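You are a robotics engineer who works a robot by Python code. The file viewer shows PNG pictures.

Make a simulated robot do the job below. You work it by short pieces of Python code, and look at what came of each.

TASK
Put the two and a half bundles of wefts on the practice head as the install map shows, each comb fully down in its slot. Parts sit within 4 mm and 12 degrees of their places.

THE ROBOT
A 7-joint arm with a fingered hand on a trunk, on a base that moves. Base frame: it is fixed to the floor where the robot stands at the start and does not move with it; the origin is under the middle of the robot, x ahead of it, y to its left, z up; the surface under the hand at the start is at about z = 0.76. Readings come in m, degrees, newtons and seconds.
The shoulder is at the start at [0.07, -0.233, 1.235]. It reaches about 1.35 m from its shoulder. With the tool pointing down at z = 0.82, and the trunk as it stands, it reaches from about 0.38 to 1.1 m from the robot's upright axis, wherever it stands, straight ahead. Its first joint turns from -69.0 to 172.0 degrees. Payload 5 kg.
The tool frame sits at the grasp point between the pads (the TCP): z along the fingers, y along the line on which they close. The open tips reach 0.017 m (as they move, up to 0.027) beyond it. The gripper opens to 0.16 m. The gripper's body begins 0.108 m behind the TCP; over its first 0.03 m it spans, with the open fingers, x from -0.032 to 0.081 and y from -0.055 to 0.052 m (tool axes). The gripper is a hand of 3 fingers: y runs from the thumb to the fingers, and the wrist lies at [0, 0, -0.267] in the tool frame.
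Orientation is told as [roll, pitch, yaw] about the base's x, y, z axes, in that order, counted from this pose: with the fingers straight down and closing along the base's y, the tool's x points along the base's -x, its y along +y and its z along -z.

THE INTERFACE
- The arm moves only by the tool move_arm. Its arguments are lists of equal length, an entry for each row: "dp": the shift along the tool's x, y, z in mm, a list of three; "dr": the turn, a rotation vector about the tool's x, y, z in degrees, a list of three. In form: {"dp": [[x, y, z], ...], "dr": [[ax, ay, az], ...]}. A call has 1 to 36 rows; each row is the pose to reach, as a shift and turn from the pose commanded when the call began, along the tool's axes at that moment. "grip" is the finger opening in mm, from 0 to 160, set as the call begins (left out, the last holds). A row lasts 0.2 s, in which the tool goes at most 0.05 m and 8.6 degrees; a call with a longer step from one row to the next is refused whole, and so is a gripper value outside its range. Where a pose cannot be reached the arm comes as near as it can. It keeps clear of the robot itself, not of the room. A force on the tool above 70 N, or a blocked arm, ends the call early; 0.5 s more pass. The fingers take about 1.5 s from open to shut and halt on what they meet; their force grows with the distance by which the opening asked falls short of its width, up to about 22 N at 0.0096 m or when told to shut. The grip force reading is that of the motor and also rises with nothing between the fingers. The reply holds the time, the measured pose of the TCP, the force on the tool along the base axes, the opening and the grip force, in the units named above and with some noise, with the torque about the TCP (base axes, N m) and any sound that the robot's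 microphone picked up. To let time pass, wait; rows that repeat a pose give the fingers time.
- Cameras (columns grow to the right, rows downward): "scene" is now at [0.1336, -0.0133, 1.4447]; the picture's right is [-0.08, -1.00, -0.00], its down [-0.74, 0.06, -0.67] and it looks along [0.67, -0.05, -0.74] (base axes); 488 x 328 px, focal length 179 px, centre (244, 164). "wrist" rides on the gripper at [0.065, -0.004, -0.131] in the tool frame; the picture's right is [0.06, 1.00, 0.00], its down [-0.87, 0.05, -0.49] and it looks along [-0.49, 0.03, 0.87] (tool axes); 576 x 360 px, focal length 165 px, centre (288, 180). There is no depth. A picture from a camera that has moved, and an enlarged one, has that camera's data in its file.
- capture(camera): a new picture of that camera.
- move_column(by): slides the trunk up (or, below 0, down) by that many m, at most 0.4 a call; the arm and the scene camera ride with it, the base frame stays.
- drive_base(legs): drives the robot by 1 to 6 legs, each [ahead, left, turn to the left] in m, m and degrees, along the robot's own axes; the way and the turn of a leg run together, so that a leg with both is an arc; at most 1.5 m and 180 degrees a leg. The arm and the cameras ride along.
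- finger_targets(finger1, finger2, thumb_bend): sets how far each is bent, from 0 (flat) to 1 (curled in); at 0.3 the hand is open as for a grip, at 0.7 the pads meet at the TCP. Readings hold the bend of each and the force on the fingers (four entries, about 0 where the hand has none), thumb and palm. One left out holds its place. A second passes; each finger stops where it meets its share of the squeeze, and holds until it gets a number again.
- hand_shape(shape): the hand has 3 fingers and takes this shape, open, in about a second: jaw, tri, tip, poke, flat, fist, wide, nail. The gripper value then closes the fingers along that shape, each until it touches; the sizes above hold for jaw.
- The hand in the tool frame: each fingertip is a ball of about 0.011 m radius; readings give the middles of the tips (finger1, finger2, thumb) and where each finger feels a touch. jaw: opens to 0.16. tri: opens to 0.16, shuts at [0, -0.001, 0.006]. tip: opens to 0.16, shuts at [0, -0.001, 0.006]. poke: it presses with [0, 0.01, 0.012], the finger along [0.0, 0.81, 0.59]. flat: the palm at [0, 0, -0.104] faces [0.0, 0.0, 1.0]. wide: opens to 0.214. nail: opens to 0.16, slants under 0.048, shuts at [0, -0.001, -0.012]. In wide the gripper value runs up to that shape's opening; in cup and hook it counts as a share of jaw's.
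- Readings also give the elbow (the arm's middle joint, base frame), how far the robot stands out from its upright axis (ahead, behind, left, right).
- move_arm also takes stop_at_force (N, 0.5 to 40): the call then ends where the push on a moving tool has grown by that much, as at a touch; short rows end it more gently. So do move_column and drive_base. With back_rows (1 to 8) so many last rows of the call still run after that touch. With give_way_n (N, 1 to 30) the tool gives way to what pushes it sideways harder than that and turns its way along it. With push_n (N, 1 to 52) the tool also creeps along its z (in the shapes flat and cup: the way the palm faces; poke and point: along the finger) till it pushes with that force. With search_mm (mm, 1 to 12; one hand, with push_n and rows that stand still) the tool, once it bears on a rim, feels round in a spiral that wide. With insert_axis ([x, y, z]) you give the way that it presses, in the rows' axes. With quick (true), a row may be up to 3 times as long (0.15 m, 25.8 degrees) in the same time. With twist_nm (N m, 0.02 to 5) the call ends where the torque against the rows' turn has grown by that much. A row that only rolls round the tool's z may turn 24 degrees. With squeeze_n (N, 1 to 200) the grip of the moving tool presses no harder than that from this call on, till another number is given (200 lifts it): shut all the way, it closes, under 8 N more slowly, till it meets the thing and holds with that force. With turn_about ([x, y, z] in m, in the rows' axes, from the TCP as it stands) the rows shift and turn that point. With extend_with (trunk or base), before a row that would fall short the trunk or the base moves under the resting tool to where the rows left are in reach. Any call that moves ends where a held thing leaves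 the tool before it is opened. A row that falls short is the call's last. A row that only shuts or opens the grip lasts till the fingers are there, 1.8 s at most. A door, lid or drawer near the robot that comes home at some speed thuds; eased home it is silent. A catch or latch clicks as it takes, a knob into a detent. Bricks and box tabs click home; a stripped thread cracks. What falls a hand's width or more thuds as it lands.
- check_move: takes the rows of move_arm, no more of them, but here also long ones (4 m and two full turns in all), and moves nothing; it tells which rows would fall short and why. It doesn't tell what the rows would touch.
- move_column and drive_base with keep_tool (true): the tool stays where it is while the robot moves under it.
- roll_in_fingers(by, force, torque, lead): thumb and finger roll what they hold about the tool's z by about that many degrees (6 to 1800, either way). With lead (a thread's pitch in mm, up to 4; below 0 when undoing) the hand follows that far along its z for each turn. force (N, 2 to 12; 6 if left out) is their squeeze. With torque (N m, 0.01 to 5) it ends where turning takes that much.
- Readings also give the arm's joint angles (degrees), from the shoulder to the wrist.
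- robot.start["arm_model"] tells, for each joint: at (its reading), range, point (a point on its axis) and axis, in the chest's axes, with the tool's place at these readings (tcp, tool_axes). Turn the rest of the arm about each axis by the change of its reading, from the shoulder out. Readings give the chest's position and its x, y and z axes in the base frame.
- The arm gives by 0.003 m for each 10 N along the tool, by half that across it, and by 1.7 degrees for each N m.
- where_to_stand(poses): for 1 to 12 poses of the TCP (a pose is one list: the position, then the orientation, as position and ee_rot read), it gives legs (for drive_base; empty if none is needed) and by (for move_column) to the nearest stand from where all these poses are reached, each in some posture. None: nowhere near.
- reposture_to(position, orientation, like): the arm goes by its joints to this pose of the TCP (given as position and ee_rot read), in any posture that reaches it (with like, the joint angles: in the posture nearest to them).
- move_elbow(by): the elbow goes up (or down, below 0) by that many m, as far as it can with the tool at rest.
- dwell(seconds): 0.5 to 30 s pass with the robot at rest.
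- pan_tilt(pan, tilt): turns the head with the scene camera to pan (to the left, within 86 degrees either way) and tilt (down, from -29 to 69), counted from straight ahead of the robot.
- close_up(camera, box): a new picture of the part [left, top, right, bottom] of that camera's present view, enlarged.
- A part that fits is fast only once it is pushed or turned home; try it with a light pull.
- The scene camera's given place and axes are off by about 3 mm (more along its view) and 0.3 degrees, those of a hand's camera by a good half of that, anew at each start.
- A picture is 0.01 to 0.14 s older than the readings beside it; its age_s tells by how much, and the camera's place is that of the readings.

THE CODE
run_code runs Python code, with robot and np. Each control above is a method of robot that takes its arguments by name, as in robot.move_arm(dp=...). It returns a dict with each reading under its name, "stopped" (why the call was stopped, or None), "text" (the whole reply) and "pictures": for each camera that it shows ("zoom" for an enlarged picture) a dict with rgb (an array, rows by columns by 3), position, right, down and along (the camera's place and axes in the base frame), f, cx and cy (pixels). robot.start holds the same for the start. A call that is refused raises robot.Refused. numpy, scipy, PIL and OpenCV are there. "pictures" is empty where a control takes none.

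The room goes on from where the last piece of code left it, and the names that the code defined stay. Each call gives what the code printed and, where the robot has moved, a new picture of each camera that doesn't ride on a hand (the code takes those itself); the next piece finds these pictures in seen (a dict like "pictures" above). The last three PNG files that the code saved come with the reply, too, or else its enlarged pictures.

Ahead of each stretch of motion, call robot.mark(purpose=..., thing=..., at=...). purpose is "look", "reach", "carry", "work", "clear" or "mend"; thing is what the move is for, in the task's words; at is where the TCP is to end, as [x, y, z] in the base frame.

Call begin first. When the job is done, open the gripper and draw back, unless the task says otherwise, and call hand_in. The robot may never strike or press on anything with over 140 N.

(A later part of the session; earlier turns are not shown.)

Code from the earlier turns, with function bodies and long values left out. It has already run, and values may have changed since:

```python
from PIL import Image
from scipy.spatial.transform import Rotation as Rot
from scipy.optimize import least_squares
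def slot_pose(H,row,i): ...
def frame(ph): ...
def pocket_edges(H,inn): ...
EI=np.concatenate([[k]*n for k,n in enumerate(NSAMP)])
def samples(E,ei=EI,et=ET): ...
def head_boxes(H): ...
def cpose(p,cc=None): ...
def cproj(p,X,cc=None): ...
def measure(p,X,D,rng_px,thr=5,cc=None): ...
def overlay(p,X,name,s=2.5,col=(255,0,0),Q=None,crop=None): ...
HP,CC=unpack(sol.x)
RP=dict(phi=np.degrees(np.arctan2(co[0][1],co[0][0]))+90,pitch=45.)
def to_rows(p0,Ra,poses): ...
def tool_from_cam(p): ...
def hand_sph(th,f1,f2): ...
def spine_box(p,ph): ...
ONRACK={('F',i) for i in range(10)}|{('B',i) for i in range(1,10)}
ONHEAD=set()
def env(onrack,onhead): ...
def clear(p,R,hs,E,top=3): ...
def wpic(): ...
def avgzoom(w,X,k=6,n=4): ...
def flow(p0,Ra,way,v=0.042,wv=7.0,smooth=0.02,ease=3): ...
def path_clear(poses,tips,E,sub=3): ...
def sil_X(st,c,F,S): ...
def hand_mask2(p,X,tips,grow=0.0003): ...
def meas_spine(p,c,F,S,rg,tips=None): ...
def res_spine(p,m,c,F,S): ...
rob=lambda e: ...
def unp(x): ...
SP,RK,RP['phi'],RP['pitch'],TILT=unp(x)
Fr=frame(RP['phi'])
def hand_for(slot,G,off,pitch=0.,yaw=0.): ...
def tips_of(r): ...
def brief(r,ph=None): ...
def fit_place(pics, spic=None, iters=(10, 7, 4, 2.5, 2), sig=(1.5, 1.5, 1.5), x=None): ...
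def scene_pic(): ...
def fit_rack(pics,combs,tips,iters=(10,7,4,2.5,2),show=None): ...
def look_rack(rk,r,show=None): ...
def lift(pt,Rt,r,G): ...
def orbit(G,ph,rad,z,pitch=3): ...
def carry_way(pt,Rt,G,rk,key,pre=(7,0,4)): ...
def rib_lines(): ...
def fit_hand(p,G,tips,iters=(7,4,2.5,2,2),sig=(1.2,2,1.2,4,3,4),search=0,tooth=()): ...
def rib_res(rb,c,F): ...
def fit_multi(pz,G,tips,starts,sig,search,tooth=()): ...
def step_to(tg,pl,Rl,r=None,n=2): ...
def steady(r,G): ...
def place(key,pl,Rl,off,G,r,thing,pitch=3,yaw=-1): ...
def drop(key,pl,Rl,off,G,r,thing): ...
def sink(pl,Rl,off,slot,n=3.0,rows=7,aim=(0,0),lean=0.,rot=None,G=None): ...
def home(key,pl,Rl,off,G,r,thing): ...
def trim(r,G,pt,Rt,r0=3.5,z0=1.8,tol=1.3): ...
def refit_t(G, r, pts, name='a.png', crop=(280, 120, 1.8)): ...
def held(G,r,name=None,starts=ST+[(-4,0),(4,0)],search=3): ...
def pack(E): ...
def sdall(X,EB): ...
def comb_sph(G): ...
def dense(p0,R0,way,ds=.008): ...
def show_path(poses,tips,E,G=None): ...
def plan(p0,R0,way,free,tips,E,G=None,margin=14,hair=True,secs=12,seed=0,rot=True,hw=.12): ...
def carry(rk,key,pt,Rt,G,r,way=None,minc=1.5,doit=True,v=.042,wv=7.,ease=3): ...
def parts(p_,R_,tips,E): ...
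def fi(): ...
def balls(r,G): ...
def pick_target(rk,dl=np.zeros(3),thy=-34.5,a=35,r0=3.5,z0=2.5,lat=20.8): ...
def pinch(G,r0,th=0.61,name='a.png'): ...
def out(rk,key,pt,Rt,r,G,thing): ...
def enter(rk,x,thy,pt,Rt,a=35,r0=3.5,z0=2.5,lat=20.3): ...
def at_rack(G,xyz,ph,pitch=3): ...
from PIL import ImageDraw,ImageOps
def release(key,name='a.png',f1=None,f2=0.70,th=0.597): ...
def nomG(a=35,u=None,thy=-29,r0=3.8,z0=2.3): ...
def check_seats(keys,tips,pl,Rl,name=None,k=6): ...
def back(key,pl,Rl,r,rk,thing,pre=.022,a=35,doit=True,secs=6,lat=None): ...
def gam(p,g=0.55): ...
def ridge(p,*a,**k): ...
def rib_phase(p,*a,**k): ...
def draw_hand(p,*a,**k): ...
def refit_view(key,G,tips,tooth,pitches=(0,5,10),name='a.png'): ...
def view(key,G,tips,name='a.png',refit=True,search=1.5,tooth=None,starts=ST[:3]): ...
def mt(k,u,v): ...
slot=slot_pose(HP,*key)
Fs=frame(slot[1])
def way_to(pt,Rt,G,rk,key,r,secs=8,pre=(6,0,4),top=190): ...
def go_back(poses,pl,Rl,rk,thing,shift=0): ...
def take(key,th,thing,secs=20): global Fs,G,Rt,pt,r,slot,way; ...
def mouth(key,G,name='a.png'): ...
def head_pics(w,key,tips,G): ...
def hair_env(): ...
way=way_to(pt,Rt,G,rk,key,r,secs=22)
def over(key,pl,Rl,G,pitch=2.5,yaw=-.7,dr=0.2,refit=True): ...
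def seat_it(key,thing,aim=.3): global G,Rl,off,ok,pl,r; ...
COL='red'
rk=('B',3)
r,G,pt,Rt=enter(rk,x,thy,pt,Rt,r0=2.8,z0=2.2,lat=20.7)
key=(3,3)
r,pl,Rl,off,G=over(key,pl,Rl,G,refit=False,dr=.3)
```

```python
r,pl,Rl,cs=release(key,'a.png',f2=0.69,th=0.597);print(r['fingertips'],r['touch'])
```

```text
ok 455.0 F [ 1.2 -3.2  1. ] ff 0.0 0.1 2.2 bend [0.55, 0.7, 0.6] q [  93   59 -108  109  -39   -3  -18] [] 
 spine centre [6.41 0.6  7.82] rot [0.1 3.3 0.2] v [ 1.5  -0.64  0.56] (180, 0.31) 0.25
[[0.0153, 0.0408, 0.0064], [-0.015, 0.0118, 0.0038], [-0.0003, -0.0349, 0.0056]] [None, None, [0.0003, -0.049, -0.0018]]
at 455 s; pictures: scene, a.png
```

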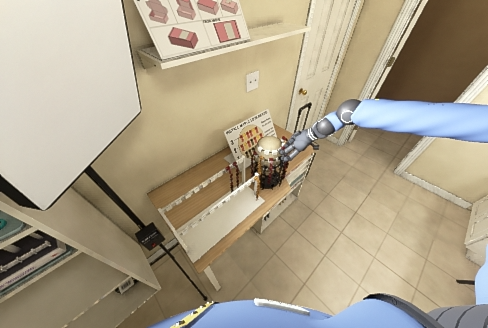

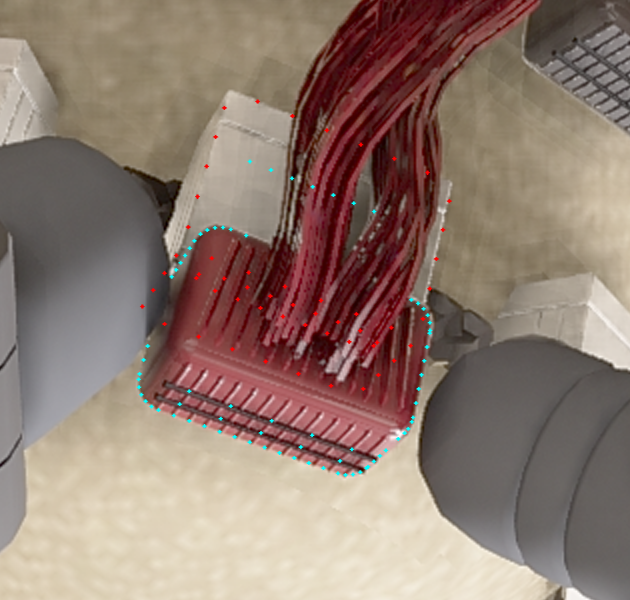

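```python
rk=('B',2)
poses=back(key,pl,Rl,r,rk,'red weft',doit=False,secs=10,lat=0.0)
pre_=[(pl+Fs@np.array(o)/1000,Rl) for o in ((0.5,-1.6,0),(5,-1.6,0.5),(13,-1.6,3))]
poses=pre_+poses[2:];show_path(poses,tips_of(r),env(ONRACK,ONHEAD))
assert path_clear(poses[3:],tips_of(r),env(ONRACK,ONHEAD))[0][0]>2
r=go_back(poses,pl,Rl,rk,'red weft',0)
x,thy,(pt,Rt)=look_rack(rk,r,show='a.png')
print(fit_place([],scene_pic(),sig=(3,3,3))[0][:3])
z_=robot.close_up(camera='scene',box=[240,132,310,179]);Image.fromarray(z_['pictures']['zoom']['rgb']).save('b.png')
```

```text
back 12 ((3.2, 'thumb', 'spine3.3'), 2) every row is in reach
   [ 14. 182.  99.] rad 82 (-0.2, 'thumb', 'spine3.3')
   [ 19. 183. 100.] rad 86 (-0.2, 'thumb', 'spine3.3')
   [ 27. 183. 102.] rad 94 (1.5, 'thumb', 'spine3.3')
   [ 40. 182. 116.] rad 108 (12.9, 'thumb', 'spine3.3')
   [ 31. 153. 117.] rad 104 (4.2, 'thumb', 'spine3.3')
   [ 13. 112. 115.] rad 108 (16.6, 'thumb', 'pocket3.2')
   [ -4.  72. 112.] rad 128 (22.5, 'thumb', 'pocket3.1')
   [-22.  32. 110.] rad 159 (44.6, 'thumb', 'pocket3.1')
   [-40.  -8. 107.] rad 194 (64.7, 'f2', 'spineB1')
   [-58. -48. 105.] rad 233 (48.0, 'thumb', 'spineB1')
   [-74. -81. 100.] rad 265 (32.3, 'thumb', 'spineB1')
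   [-86. -94.  85.] rad 278 (15.0, 'thumb', 'spineB1')
   [-91. -98.  79.] rad 283 (8.0, 'thumb', 'spineB2')
ok 458.1 F [-0.5 -0.1 -0.1] ff 0.0 0.1 0.1 bend [0.55, 0.69, 0.59] q [  90   33 -107  122  -48  -34   15] [] 
[[0.0153, 0.0408, 0.0064], [-0.0147, 0.0129, 0.0059], [0.0003, -0.0332, 0.0046]]
 rack [ 0.38  0.12  0.36  0.35 -0.34] 140 0.58 thumb [-34.5   2.4]
[0.5715 0.237  0.5286]
at 458 s; pictures: scene, a.png, b.png
```

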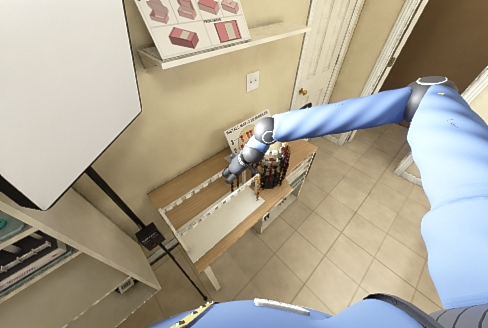

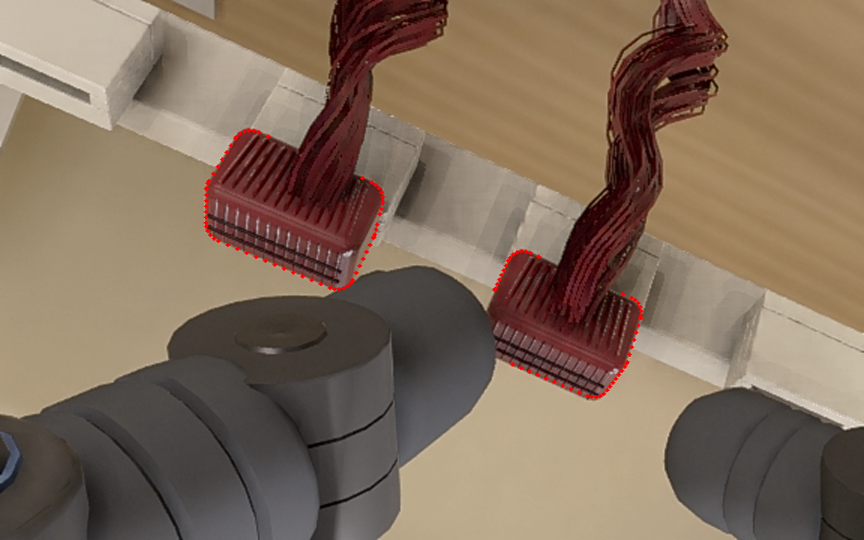

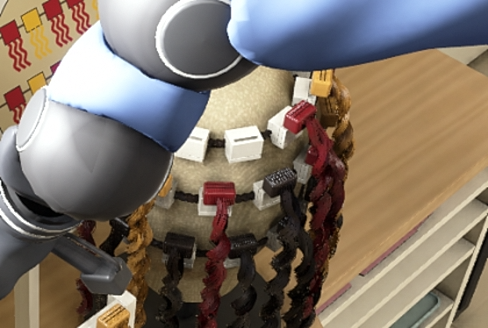

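```python
r,G,pt,Rt=enter(rk,x,thy,pt,Rt,r0=3.0,z0=3.0,lat=21.2)
```

```text
ok 459.6 F [ 2.9 -2.9  3.8] ff 0.1 0.0 7.1 bend [0.55, 0.69, 0.59] q [  88   31 -107  119  -47  -34   14] [] 
 held 62.7 0.24 [0.18, 0.16] [ -9.8 -14.6   8.8] rot [ 1.9  1.4 -0.2] balls [ 4.6 21.   1.8] [  6.1 -27.4  -0.3]
at 460 s; pictures: scene, a.png
```

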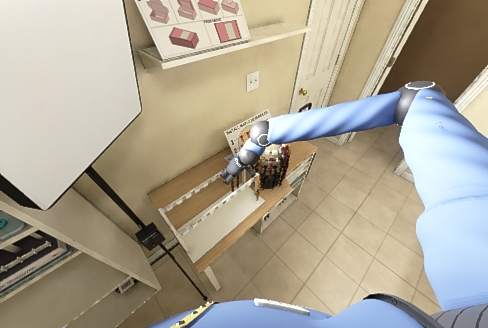

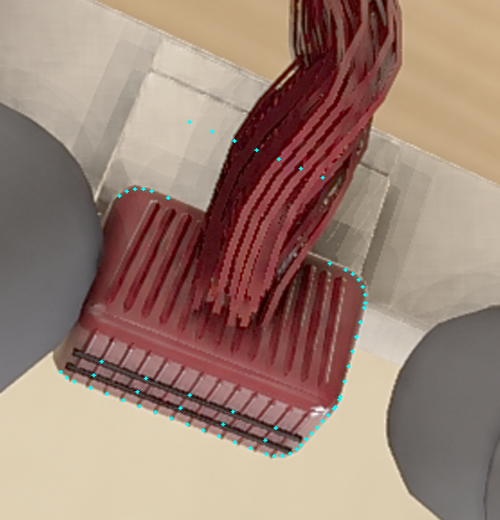

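```python
key=(3,2);take(key,0.613,'red weft',secs=20)
```

```text
ok 460.9 F [ 1.5 -0.1  4.2] ff 0.1 12.4 14.4 bend [0.55, 0.72, 0.6] q [  88   31 -107  119  -47  -34   14] [] 
 held 48.5 0.28 [0.12, 0.12] [-10.1 -12.7   8.2] rot [ 0.4  1.7 -1.5] balls [ 3.6 20.2  0.9] [  5.6 -20.2   2.2]
ok 462.3 F [-0.5  0.1  0. ] ff 0.0 12.8 12.7 bend [0.55, 0.71, 0.6] q [  89   32 -106  120  -49  -34   15] [] 
 held 48.0 0.25 [0.22, 0.22] [ -9.6 -12.4   7.9] rot [ 2.9  0.5 -3.4] balls [ 3.7 19.8  0.7] [  5.2 -21.3   2.8]
[[0.0153, 0.0408, 0.0064], [-0.0154, 0.0086, 0.0039], [0.0004, -0.0295, 0.004]]
 plan 490 1553 -> 1310
 carry 13 ((13.6, 'thumb', 'spine3.3'), 12) every row is in reach
   [-93. -93.  96.] rad 279 (17.2, 'comb', 'rpB2')
   [-87. -88. 117.] rad 273 (31.7, 'comb', 'spineB1')
   [-75. -75. 149.] rad 259 (57.8, 'comb', 'spineB1')
   [-61. -57. 186.] rad 242 (95.3, 'comb', 'spineB1')
   [-47. -40. 222.] rad 225 (134.0, 'comb', 'spineB1')
   [-29. -15. 236.] rad 203 (154.5, 'comb', 'spineB1')
   [ -6.  20. 223.] rad 176 (133.6, 'comb', 'pocket3.1')
   [ 17.  54. 209.] rad 155 (110.5, 'comb', 'pocket3.1')
   [ 34.  86. 190.] rad 141 (87.2, 'comb', 'pocket3.2')
   [ 39. 112. 156.] rad 129 (54.2, 'comb', 'pocket3.2')
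   [ 36. 131. 130.] rad 117 (29.2, 'comb', 'pocket3.2')
   [ 18. 137. 124.] rad 98 (9.9, 'comb', 'pocket3.2')
   [ 10. 139. 122.] rad 90 (3.8, 'comb', 'pocket3.2')
at 463 s; pictures: scene, a.png
```

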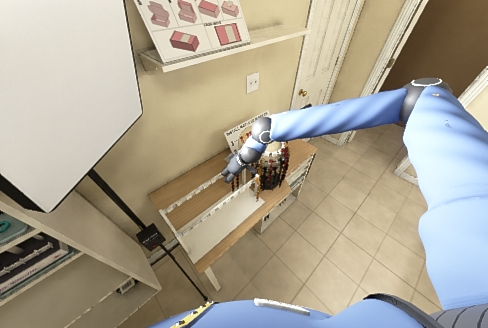

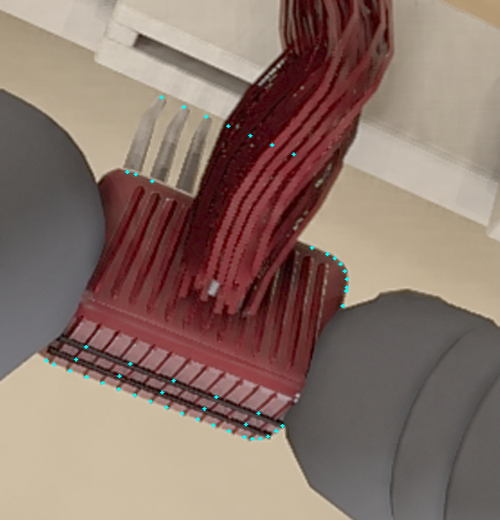

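```python
print(clear(*hand_for(slot,G,(0,0,-16.3),1.5,-.5),hand_sph(*tips_of(r)),env(ONRACK,ONHEAD),4))
r=carry(rk,key,pt,Rt,G,r,way=way,minc=6,ease=4)
pl,Rl,off,G=view(key,G,tips_of(r))
check_seats([(3,3),(3,4),(2,3),(2,2)],tips_of(r),pl,Rl,'b.png')
```

```text
[(1.3, 'thumb', 'pocket3.2'), (5.2, 'f2', 'pocket3.2'), (5.6, 'thumb', 'spine3.3'), (7.9, 'thumb', 'pocket3.3')]
 carry 14 ((13.6, 'thumb', 'spine3.3'), 13) every row is in reach
ok 466.3 F [ 0.5 -0.7 -0.1] ff 0.0 12.7 12.7 bend [0.55, 0.71, 0.6] q [  92   52 -106  121  -50  -35   24] [] 
 tip [5.59 1.38 6.21] rot [-0.3  3.5 -0.7] | slip [0.1 0.1 0.1] [-0.1  0.4 -0.3] sc 49 rb [0.18, 0.2] | v [2.  0.3 1.4] (346, 0.34)
(3, 3) [ 6.8 -0.4  8.2] [ 1.5 -0.7  1. ] 65 61
(3, 4) [6.8 0.7 8.8] [-2.2 -0.1 -0.5] 74 61
(2, 3) [6.6 0.1 8. ] [-1.2  0.3  1.7] 74 67
(2, 2) [6.3 0.5 7.5] [ 1.4 -0.1 -0.8] 71 60
at 466 s; pictures: scene, a.png, b.png
```

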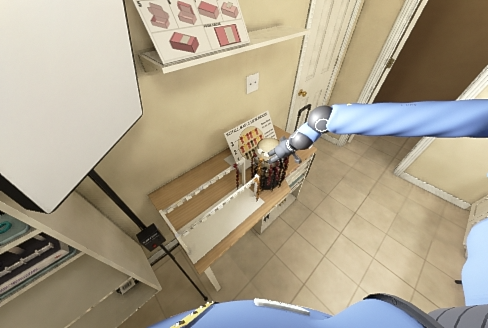

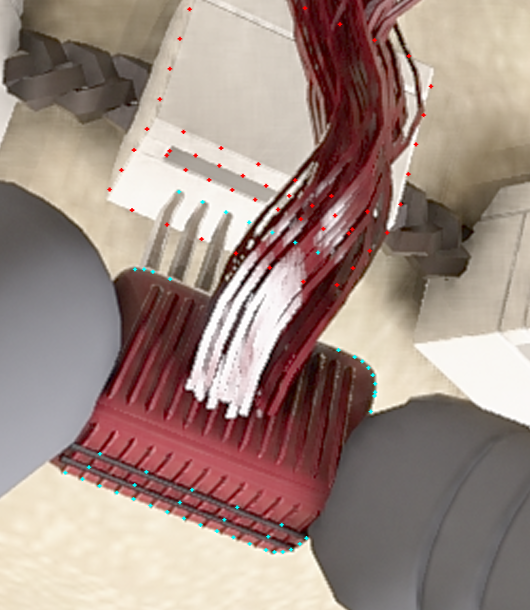

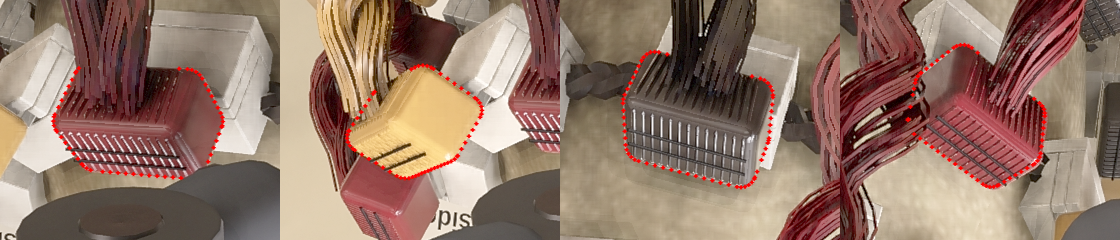

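```python
def side(kk,pl,Rl,k=6):
    w=wpic();pt,Rt=tool_from_cam(w);M=Rt@Rl.T;s_,ph_=slot_pose(HP,*kk);F_=frame(ph_);T=lambda X:(X-pl)@M.T+pt
    pz=avgzoom(w,T(s_+F_@np.array([3,0,2])/1000),k,n=3);pz['rgb']=pz['rgb'].astype(np.uint8)
    xx,_=samples(pocket_edges(HP,HP['in%d'%kk[0]]));uv=cproj(pz,T(xx[:EI.tolist().index(11)]@F_.T+s_));u0,v0=(cproj(pz,T(s_+F_@np.array([3,0,2])/1000))[0]-100).astype(int).clip(0)
    im=Image.fromarray(pz['rgb'][v0:v0+200,u0:u0+200]).resize((600,600),Image.BICUBIC);dd=ImageDraw.Draw(im)
    for u,v in uv: u=(u+.5-u0)*3;v=(v+.5-v0)*3;dd.ellipse([u-1.5,v-1.5,u+1.5,v+1.5],fill='blue')
    return np.asarray(im)
Image.fromarray(np.hstack([side((3,4),pl,Rl),side((3,3),pl,Rl)])).save('a.png')
```

```text
at 466 s; pictures: a.png
```

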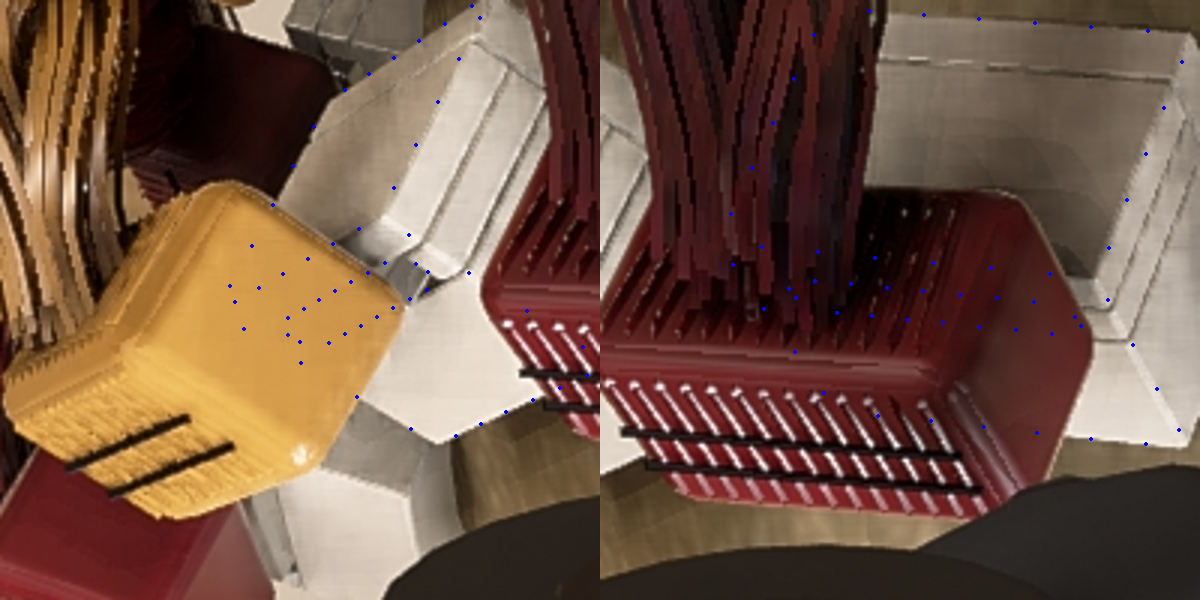

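```python
def ray_box(o,X,b,pad=0.):
    p,F_,lo,hi=b;a=(o-p)@F_;d=(X-p)@F_-a;d=np.where(np.abs(d)<1e-9,1e-9,d);t1=(lo-pad-a)/d;t2=(hi+pad-a)/d
    tn=np.minimum(t1,t2).max(1);tf=np.maximum(t1,t2).min(1);return (tn<tf)&(tn<1-4e-3)&(tf>0)
def seat2(keys,tips,pl,Rl,name='a.png',k=6):
    global COL;col0=COL;w=wpic();pt,Rt=tool_from_cam(w);M=Rt@Rl.T;T=lambda X:(X-pl)@M.T+pt;ims=[]
    for kk in keys:
        s_,ph_=slot_pose(HP,*kk);F_=frame(ph_);COL='gold' if kk in GOLD else 'red'
        raw=avgzoom(w,T(s_+F_@np.array([2,0,-2])/1000),k,n=2);pz=gam(raw,.6);pr=pz.get('raw',pz)
        o=(cpose(pz)[0]-pt)@M+pl
        ed=pocket_edges(HP,HP['in%d'%kk[0]]);u=np.linspace(.12,.88,7);X=(ed[:,None,0]+(ed[:,1]-ed[:,0])[:,None]*u[None,:,None]).reshape(-1,3)@F_.T+s_;D=np.repeat(ed[:,1]-ed[:,0],7,0)@F_.T;D/=np.linalg.norm(D,axis=1)[:,None]
        occ=np.zeros(len(X),bool);ei=np.repeat(np.arange(len(ed)),7);occ|=(ei<4)|(ei>10)
        for q in ONHEAD: occ|=ray_box(o,X,spine_box(*slot_pose(HP,*q)),.0008)
        for b in head_boxes(HP): occ|=ray_box(o,X,b,-.0002)
        occ|=hand_mask2(pz,T(X),tips);X,D=X[~occ],D[~occ];d=np.zeros(3)
        if len(X)>6:
          for rg in (8,5,3,2):
            ok,Q,n=measure(pr,T(X+d/1000),D@M.T,rg,thr=5)
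            sol=least_squares(lambda d:np.r_[rob(((cproj(pz,T(X[ok]+d/1000))-Q[ok])*n[ok]).sum(1)/max(.6,rg/4)),d/1.0],d);d=sol.x
          npk=(np.abs(sol.fun[:-3])<1).sum()
        else: npk=0
        def pose(x): return T(s_+d/1000+F_@(np.array([6.5,0,7.7])+x[:3])/1000),M@F_@Rot.from_rotvec(np.array([0,3.1,0])+x[3:],degrees=True).as_matrix()
        x=np.zeros(6)
        for rg in (8,5,3,2):
            m=meas_spine(pz,*pose(x),SP,rg,tips)
            sol=least_squares(lambda x:np.r_[rob(res_spine(pz,m,*pose(x),SP)/max(.6,rg/4))*.7,x/np.array([.3,1,3,1.5,1,2])],x,max_nfev=10);x=sol.x
        e=np.abs(res_spine(pz,m,*pose(x),SP));print(kk,'spine',(x[:3]+[6.5,0,7.7]).round(1),x[3:].round(1),(e<1).sum(),'/',len(e),'| pocket shift',(d@F_).round(1),npk,'/',len(X))
        ims.append(overlay(pr,np.vstack([sil_X(m[0],*pose(x),SP),T(X+d/1000)]),None,1)[50:310,148:428])
    COL=col0
    while len(ims)%4: ims.append(ims[0]*0)
    Image.fromarray(np.vstack([np.hstack(ims[i:i+4]) for i in range(0,len(ims),4)])).save(name)
GOLD={(2,1),(2,5),(3,1),(3,4)}
seat2([(3,4),(3,3),(2,3),(2,4)],tips_of(r),pl,Rl)
```

```text
(3, 4) spine [6.8 1.1 8.7] [-2.5  0.2 -0. ] 61 / 66 | pocket shift [-0.  -0.5  0. ] 19 / 22
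(3, 3) spine [ 6.8 -0.6  8.3] [ 1.3 -0.8  1.2] 59 / 64 | pocket shift [ 0.1  0.1 -0. ] 15 / 27
(2, 3) spine [6.6 0.6 7.8] [ 0.5  0.5 -0.3] 69 / 74 | pocket shift [ 0.  -0.6  0.2] 9 / 19
(2, 4) spine [6.6 0.2 7.5] [-0.3 -0.3 -0.3] 37 / 47 | pocket shift [0.1 0.1 0.5] 9 / 21
at 466 s; pictures: a.png
```

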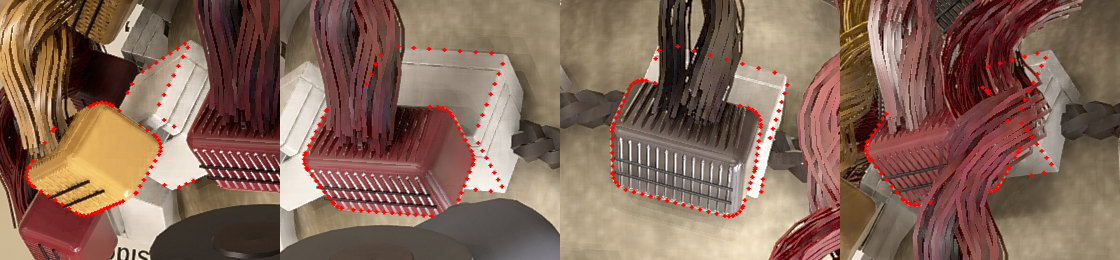

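```python
pl,Rl,off,G=view(key,G,tips_of(r),name=None)
r,pl,Rl,off,G=over(key,pl,Rl,G,refit=False,dr=.3)
```

```text
tip [5.49 1.46 6.23] rot [-0.1  3.7 -0.7] | slip [-0. -0. -0.] [ 0.2  0.2 -0.1] sc 51 rb [0.22, 0.23] | v [2.  0.3 1.4] (347, 0.34)
ok 467.2 F [ 0.  -0.8  0. ] ff 0.1 12.7 12.6 bend [0.55, 0.71, 0.6] q [  92   51 -106  120  -51  -34   25] [] 
 tip [ 0.33 -0.5   0.94] rot [ 0.   2.7 -0.8]  | v [ 2.  -0.7  1.3] (323, 0.34)
at 467 s; pictures: scene, a.png
```

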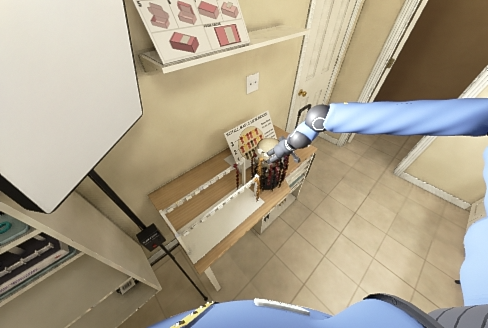

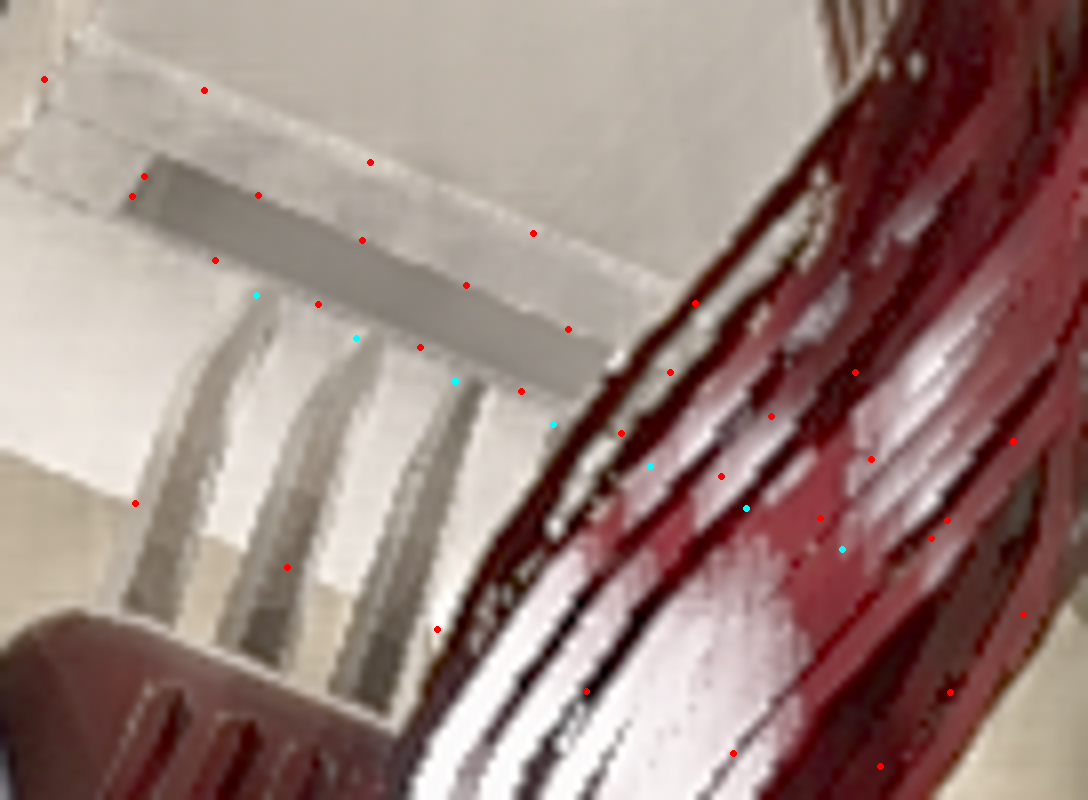

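```python
off=off+[0,-.25,0]
seat_it(key,'red weft',aim=.1)
for t_ in ((-32,40.8,13),(-33.5,40.8,13)): print(clear(pl,Rl,hand_sph(*t_),env(ONRACK,ONHEAD),2))
```

```text
ok 468.8 F [-0.1 -0.1 -0.3] ff 0.1 12.8 12.8 bend [0.55, 0.71, 0.6] q [  91   51 -106  120  -50  -35   24] [] 
 tip [ 0.29  0.74 -5.81] rot [ 0.1  2.7 -0.8]  | v [ 1.5 -0.5  1.7] (233, 0.28)
ok 472.1 F [0.5 0.3 1.8] ff 0.1 13.7 14.0 bend [0.55, 0.71, 0.6] q [  90   50 -106  118  -51  -33   24] [] 
 tip [ -0.74   0.25 -15.55] rot [ 0.2  1.8 -0.6] | slip [-0.3 -0.2  0.3] [ 0.1  0.8 -0.4] sc 49 rb [0.19, 0.21] | v [ 0.6 -0.1  1.4] (162, 0.28)
 centre [6.02 0.09 8.25]
True [1.3 0.4 3.8] [[-0.0154, 0.0086, 0.0039], [0.0004, -0.0295, 0.004]]
[(2.7, 'thumb', 'spine3.3'), (3.0, 'thumb', 'pocket3.2')]
[(1.3, 'thumb', 'spine3.3'), (4.0, 'thumb', 'pocket3.2')]
at 472 s; pictures: scene, a.png
```

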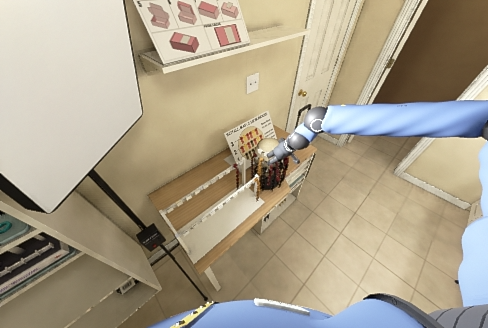

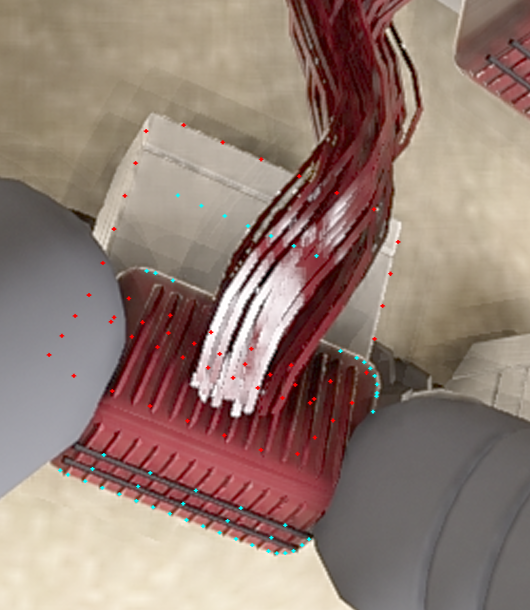

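```python
r,pl,Rl,cs=release(key,'a.png',f2=0.69,th=0.597);print(r['fingertips'],r['touch'])
rk=('F',0)
poses=back(key,pl,Rl,r,rk,'gold weft',doit=False,lat=0.0);show_path(poses,tips_of(r),env(ONRACK,ONHEAD))
print(parts(*pick_target(rk),tips_of(r),env(ONRACK,ONHEAD)))
```

```text
ok 474.1 F [ 1.6 -1.6  1.3] ff 0.0 0.1 0.6 bend [0.55, 0.7, 0.59] q [  90   50 -106  118  -51  -33   24] [] 
 spine centre [ 6.63 -0.32  8.14] rot [ 1.2  3.8 -0.9] v [2.59 0.47 0.32] (164, 0.39) 0.19
[[0.0153, 0.0408, 0.0064], [-0.0145, 0.0122, 0.0062], [0.0004, -0.0352, 0.005]] [None, None, [0.0006, -0.0502, -0.0011]]
 back 10 ((6.5, 'thumb', 'spineF0'), 7) every row is in reach
   [  4. 139. 100.] rad 85 (0.9, 'thumb', 'spine3.2')
   [ 10. 135. 103.] rad 92 (1.2, 'thumb', 'spine3.2')
   [ 24. 126. 114.] rad 109 (12.1, 'thumb', 'spine3.2')
   [ 30. 106. 108.] rad 125 (21.5, 'thumb', 'spine3.2')
   [32. 81. 92.] rad 144 (32.6, 'thumb', 'spine2.2')
   [34. 55. 76.] rad 164 (38.0, 'thumb', 'spine2.2')
   [36. 29. 60.] rad 186 (44.1, 'f2', 'spineF0')
   [33.  8. 44.] rad 203 (30.6, 'f2', 'spineF0')
   [23. -2. 29.] rad 207 (14.3, 'thumb', 'spineF0')
   [19. -6. 24.] rad 209 (6.5, 'thumb', 'spineF0')
{'thumb': (-1.9, 'spineF0'), 'f1': (27.8, 'rpF1'), 'f2': (2.9, 'rpF1'), 'body': (104.4, 'spineF0'), 'cam': (140.8, 'spineF0')}
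at 474 s; pictures: scene, a.png
```

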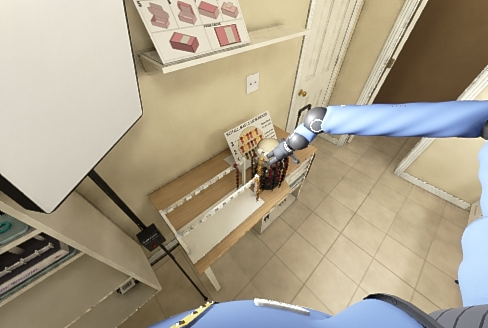

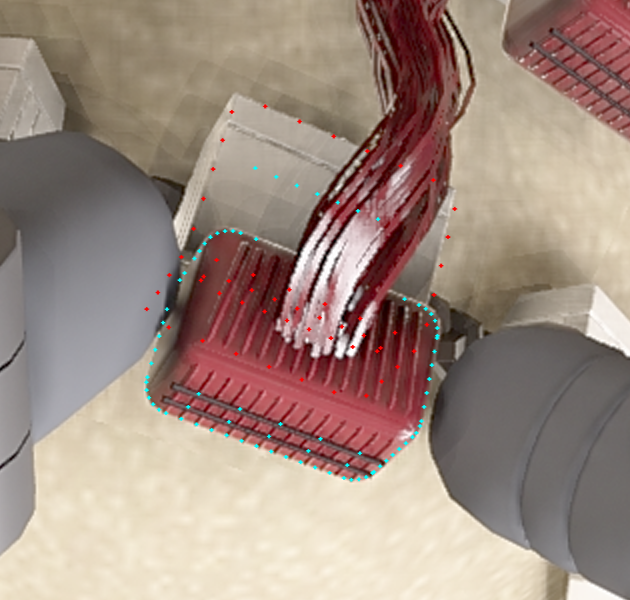

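```python
pre_=[(pl+Fs@np.array(o)/1000,Rl) for o in ((1,-.8,0),(6,-.8,0.5),(15,-.8,3))]
pg,R=pick_target(rk);ap=Fr@np.array([np.sin(np.radians(35)),0,np.cos(np.radians(35))]);pp=pg+ap*.022
wy=[(pl+Fs@np.array([.042,-.004,.010]),Rl),(pp+Fr@np.array([.022,.018,.026]),R),(pp,R)]
poses=pre_+flow(*pre_[-1],wy,v=.04,ease=2);show_path(poses,tips_of(r),env(ONRACK,ONHEAD))
assert path_clear(poses[4:],tips_of(r),env(ONRACK,ONHEAD))[0][0]>4 and robot.check_move(**to_rows(pl,Rl,poses))['text'].startswith('every')
COL='gold'
r=go_back(poses,pl,Rl,rk,'gold weft',0)
x,thy,(pt,Rt)=look_rack(rk,r,show='a.png')
```

```text
[  2. 139.  99.] rad 83 (0.1, 'thumb', 'spine3.2')
   [  7. 136.  99.] rad 88 (0.1, 'thumb', 'spine3.2')
   [ 14. 132. 102.] rad 97 (2.6, 'thumb', 'spine3.2')
   [ 23. 125. 104.] rad 108 (9.6, 'thumb', 'spine3.2')
   [ 36. 108. 104.] rad 128 (26.0, 'thumb', 'spine3.2')
   [37. 84. 91.] rad 145 (35.4, 'thumb', 'spine2.2')
   [38. 61. 77.] rad 163 (38.7, 'thumb', 'spine2.2')
   [40. 37. 64.] rad 182 (49.4, 'f2', 'spineF0')
   [38. 14. 49.] rad 201 (37.4, 'f2', 'spineF0')
   [25. -1. 31.] rad 207 (17.1, 'thumb', 'spineF0')
   [19. -6. 24.] rad 209 (6.5, 'thumb', 'spineF0')
ok 477.8 F [-0.2 -0.5  0. ] ff 0.0 0.0 0.1 bend [0.55, 0.69, 0.59] q [  82   50 -109  124  -37  -34   -6] [] 
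[[0.0153, 0.0408, 0.0064], [-0.0148, 0.0121, 0.0067], [0.0007, -0.0338, 0.0054]]
 rack [ 0.95 -0.23  0.07 -0.01] 67 0.61 thumb [-34.5   2.2]
at 478 s; pictures: scene, a.png
```

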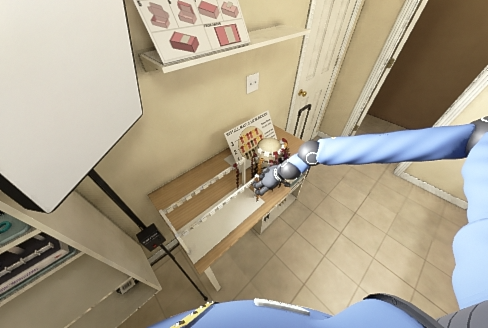

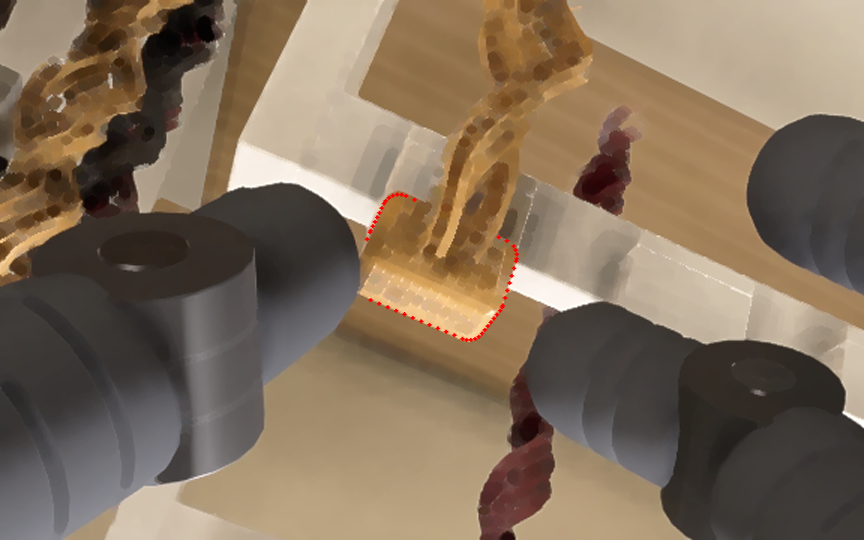

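```python
r,G,pt,Rt=enter(rk,x,thy,pt,Rt,r0=2.5,z0=2.6,lat=23.0)
```

```text
ok 479.4 F [-0.2  0.1  0.3] ff 0.0 0.1 0.1 bend [0.55, 0.69, 0.59] q [  81   48 -109  122  -35  -34   -7] [] 
 held 59.2 0.25 [0.21, 0.2] [ -7.3 -12.6   7.5] rot [ 1.7  3.9 -0.1] balls [ 0.9 22.7  1.5] [  2.1 -25.7   0.1]
at 479 s; pictures: scene, a.png
```

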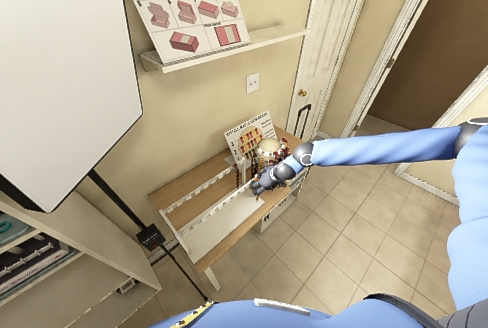

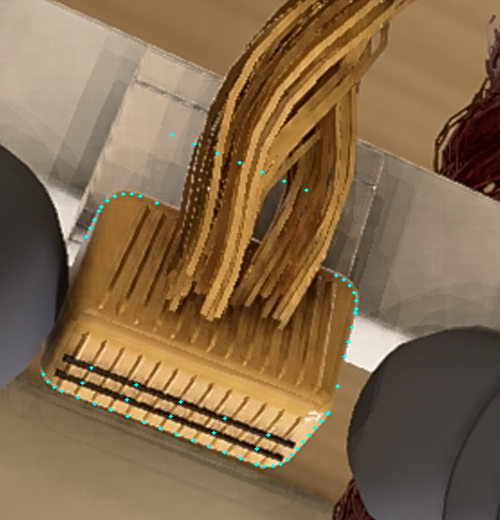

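```python
tg=(pt+Fr@np.array([2.2,0,1.2])/1000,Rt)
r=robot.move_arm(**to_rows(pt,Rt,[tg,tg]));brief(r,RP['phi'])
G,pt,Rt=held((G[0]-Rt.T@Fr@np.array([2,0,1.2])/1000,G[1]),r,'a.png',starts=[(0,0),(3,0),(-3,0)],search=4)
b=np.array(balls(r,G));assert b[0,0]<5 and b[0,2]<4.3 and b[1,0]<6.3 and b[1,2]<2.6
key=(3,1);take(key,0.613,'gold weft',secs=20)
```

```text
ok 479.9 F [0.1 0.1 0.1] ff 0.0 0.0 0.1 bend [0.55, 0.69, 0.59] q [  81   48 -109  122  -35  -34   -7] [] 
 held 58.5 0.29 [0.22, 0.19] [ -8.3 -12.9   9.3] rot [ 2.1  4.  -0.4] balls [ 2.6 22.8  2.4] [  4.  -25.6   1.3]
ok 481.1 F [-0.6  1.9  0.3] ff 0.1 12.6 17.5 bend [0.55, 0.71, 0.62] q [  81   48 -109  122  -35  -34   -6] [] 
 held 48.3 0.21 [0.21, 0.19] [ -8.5 -11.4   9.3] rot [-0.4  3.5 -0.9] balls [ 2.9 20.5  3.5] [  3.7 -21.    3.2]
ok 482.4 F [-0.4  0.2  0. ] ff 0.0 14.7 14.7 bend [0.55, 0.71, 0.62] q [  83   50 -108  124  -38  -33   -4] [] 
 held 47.7 0.28 [0.18, 0.17] [-8.1 -9.7  9. ] rot [ 1.7  3.2 -3.3] balls [ 1.7 20.2  2. ] [  4.1 -20.9   4. ]
[[0.0153, 0.0408, 0.0064], [-0.0153, 0.0102, 0.0044], [0.0003, -0.028, 0.0055]]
 plan 530 1096 -> 1040
 carry 12 ((14.3, 'thumb', 'spine3.2'), 11) every row is in reach
   [17.  2. 44.] rad 201 (20.2, 'comb', 'rpF0')
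   [18. 14. 61.] rad 190 (36.8, 'comb', 'rpF0')
   [16. 24. 73.] rad 181 (49.2, 'comb', 'rpF0')
   [14. 30. 81.] rad 175 (53.4, 'thumb', 'spine2.2')
   [11. 35. 88.] rad 168 (52.0, 'thumb', 'spine2.2')
   [ 8. 43. 96.] rad 160 (48.9, 'comb', 'spine2.1')
   [  6.  54. 106.] rad 149 (42.8, 'comb', 'spine2.2')
   [  4.  65. 115.] rad 139 (38.8, 'comb', 'spine2.2')
   [  1.  76. 124.] rad 129 (36.9, 'thumb', 'spine3.2')
   [ -6.  87. 128.] rad 115 (26.5, 'comb', 'pocket3.1')
   [-20. 100. 124.] rad 97 (9.2, 'comb', 'pocket3.1')
   [-26. 105. 122.] rad 90 (3.8, 'comb', 'pocket3.1')
at 483 s; pictures: scene, a.png
```

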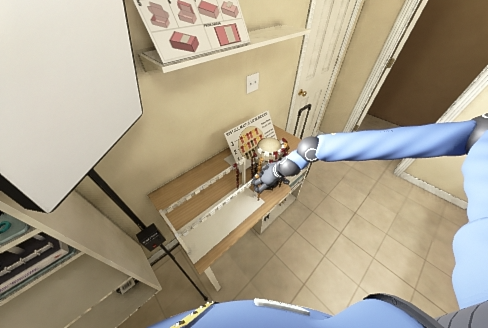

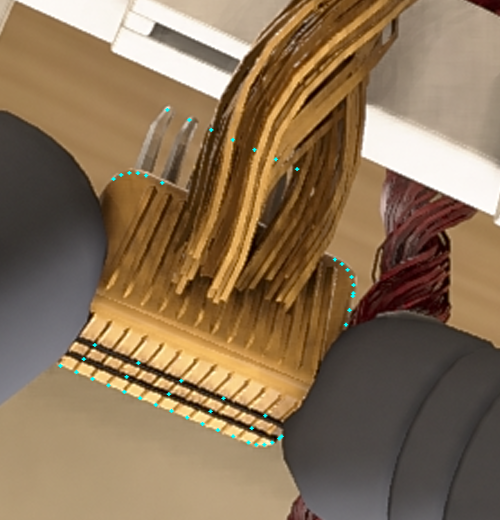

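```python
print(clear(*hand_for(slot,G,(0,0,-16.3),1.5,-.5),hand_sph(*tips_of(r)),env(ONRACK,ONHEAD),4))
r=carry(rk,key,pt,Rt,G,r,way=way,minc=6)
pl,Rl,off,G=view(key,G,tips_of(r))
seat2([(3,2),(3,3),(2,2),(2,1)],tips_of(r),pl,Rl,'b.png')
```

```text
[(3.1, 'thumb', 'pocket3.1'), (4.7, 'thumb', 'spine3.2'), (5.7, 'f2', 'pocket3.1'), (8.3, 'thumb', 'pocket3.2')]
 carry 12 ((14.3, 'thumb', 'spine3.2'), 11) every row is in reach
ok 486.0 F [-1.  -0.3 -0.1] ff 0.0 14.8 14.7 bend [0.55, 0.71, 0.62] q [ 103   26 -119  115  -74  -34   86] [] 
 tip [ 6.01 -1.28  0.81] rot [-0.2  2.3 -0.8] | slip [ 0.3 -0.2 -0.1] [ 0.2 -0.8 -0.6] sc 48 rb [0.21, 0.2] | v [1.4 0.2 2. ] (223, 0.23)
(3, 2) spine [ 6.5 -0.3  7.8] [0.9 0.2 0.9] 63 / 69 | pocket shift [ 0.4 -0.3  0.4] 16 / 25
(3, 3) spine [6.7 0.4 8. ] [ 0.2 -0.2 -0. ] 68 / 76 | pocket shift [-0.   0.2  0. ] 18 / 21
(2, 2) spine [6.8 0.8 8. ] [-0.9 -0.6  1. ] 57 / 67 | pocket shift [-0.5 -0.4 -0.6] 12 / 19
(2, 1) spine [ 6.6 -1.   6.2] [-0.  -0.5 -0.4] 38 / 56 | pocket shift [-0.5  0.4  1. ] 14 / 24
at 486 s; pictures: scene, a.png, b.png
```

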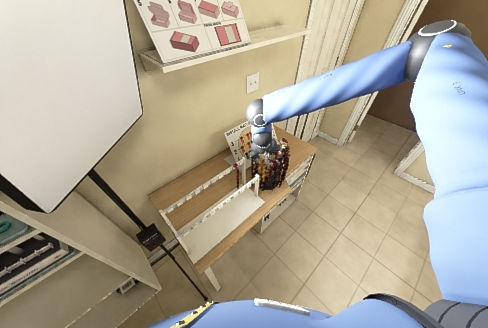

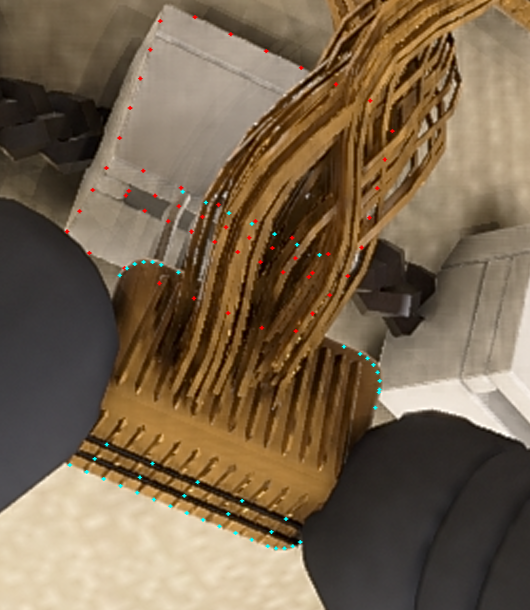

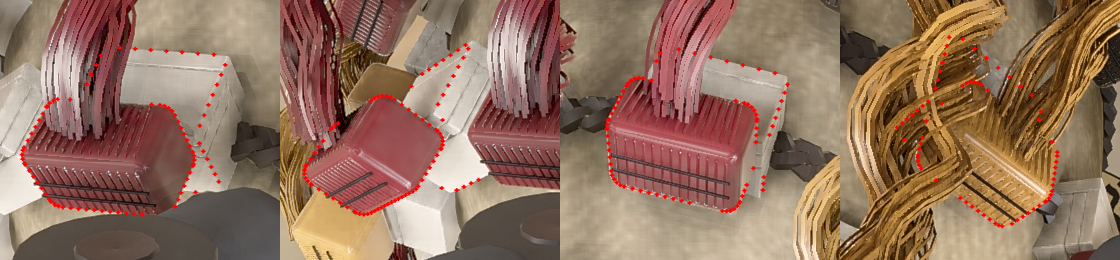

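```python
pl,Rl,off,G=view(key,G,tips_of(r),tooth=[(0,186,196)],name=None)
t1=hand_for(slot,G,(4.5,-.7,3.0),2.8,-.7);t2=hand_for(slot,G,(0.4,0,2.6),2.6,-.7)
r=robot.move_arm(**to_rows(pl,Rl,[t1,t2,t2,t2]));brief(r,slot[1])
pl,Rl,off,G=view(key,G,tips_of(r),name=None,refit=False);mouth(key,G)
```

```text
tip [ 5.72 -1.61  0.74] rot [-0.6  2.5 -0.3] | slip [-0.2 -0.1 -0.1] [-0.4  0.2  0.4] sc 47 rb [0.19, 0.25] | v [1.4 0.2 2. ] (223, 0.23)
ok 487.8 F [ 0.   0.1 -0.2] ff 0.0 14.7 14.7 bend [0.55, 0.71, 0.62] q [ 106   25 -122  115  -72  -32   88] [] 
 tip [1.3  1.08 4.32] rot [ 0.4  2.8 -0.8]  | v [1.7 0.3 1. ] (290, 0.23)
at 488 s; pictures: scene, a.png
```

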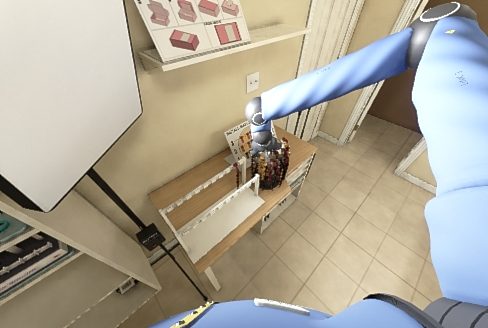

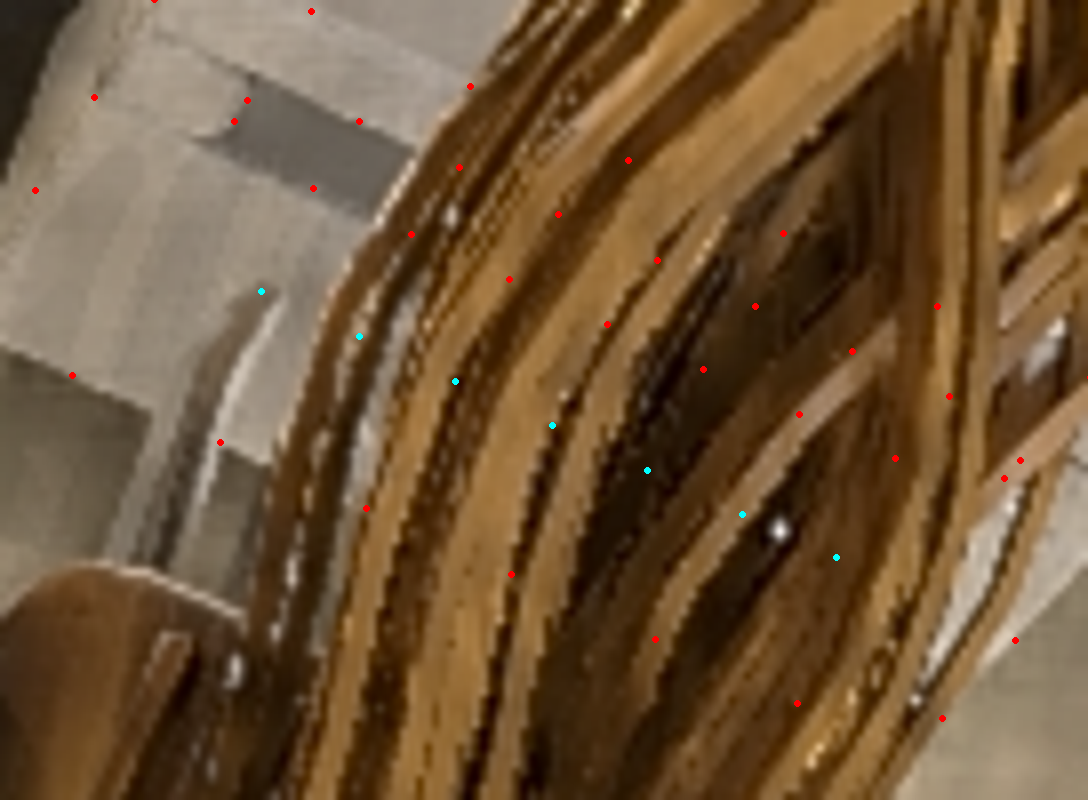

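```python
seat_it(key,'gold weft',aim=.3)
for t_ in ((-31,40.8,13),(-33.5,40.8,13)): print(clear(pl,Rl,hand_sph(*t_),env(ONRACK,ONHEAD),2))
```

```text
ok 489.7 F [ 0.  -0.  -0.4] ff 0.0 14.6 14.7 bend [0.55, 0.71, 0.62] q [ 105   25 -122  115  -71  -32   87] [] 
 tip [ 0.32  0.44 -3.53] rot [ 0.4  2.9 -0.7]  | v [2.6 0.2 1.7] (182, 0.24)
ok 492.9 F [0.4 0.3 2. ] ff 0.0 15.4 15.9 bend [0.55, 0.71, 0.62] q [ 104   26 -122  114  -69  -31   84] [] 
 tip [  0.59  -0.09 -15.42] rot [-0.   0.8  0. ] | slip [0.1 0.  0.5] [ 0.1 -0.   0.1] sc 50 rb [0.16, 0.17] | v [2.5 1.  1.7] (128, 0.22)
 centre [ 6.91 -0.07  8.5 ]
True [ 2.3 -0.   3.9] [[-0.0153, 0.0102, 0.0044], [-0.0001, -0.0278, 0.0035]]
[(1.7, 'thumb', 'spine3.2'), (5.5, 'thumb', 'pocket3.1')]
[(-0.6, 'thumb', 'spine3.2'), (5.6, 'thumb', 'pocket3.2')]
at 493 s; pictures: scene, a.png
```

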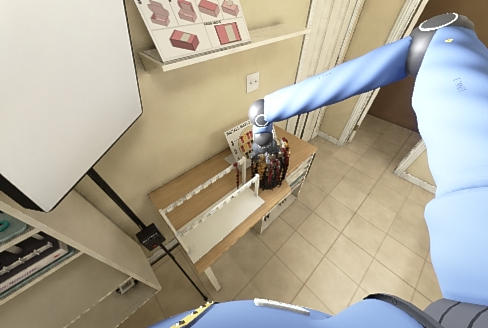

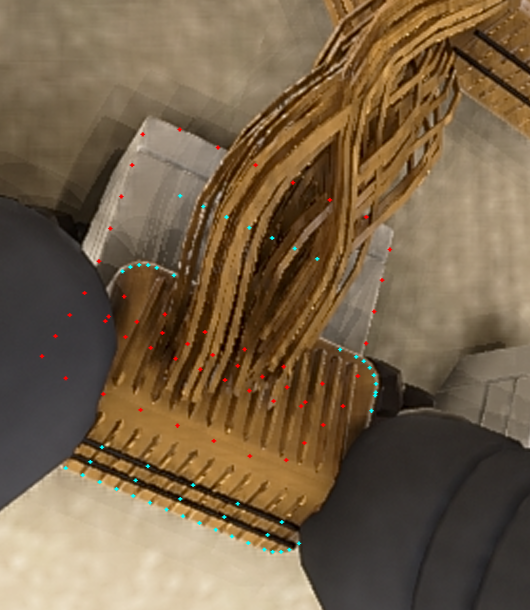

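```python
r,pl,Rl,cs=release(key,'a.png',f2=0.685,th=0.603);print(r['fingertips'],r['touch'])
```

```text
ok 494.2 F [ 1.1 -1.9  1.1] ff 0.1 0.0 1.3 bend [0.55, 0.69, 0.61] q [ 104   26 -122  114  -69  -31   84] [] 
 spine centre [ 6.87 -0.32  8.16] rot [0.1 3.  0. ] v [1.81 1.58 1.82] (121, 0.29) 0.26
[[0.0153, 0.0408, 0.0064], [-0.0155, 0.0136, 0.0056], [0.0006, -0.0315, 0.006]] [None, None, [0.0001, -0.0465, 0.0023]]
at 494 s; pictures: scene, a.png
```

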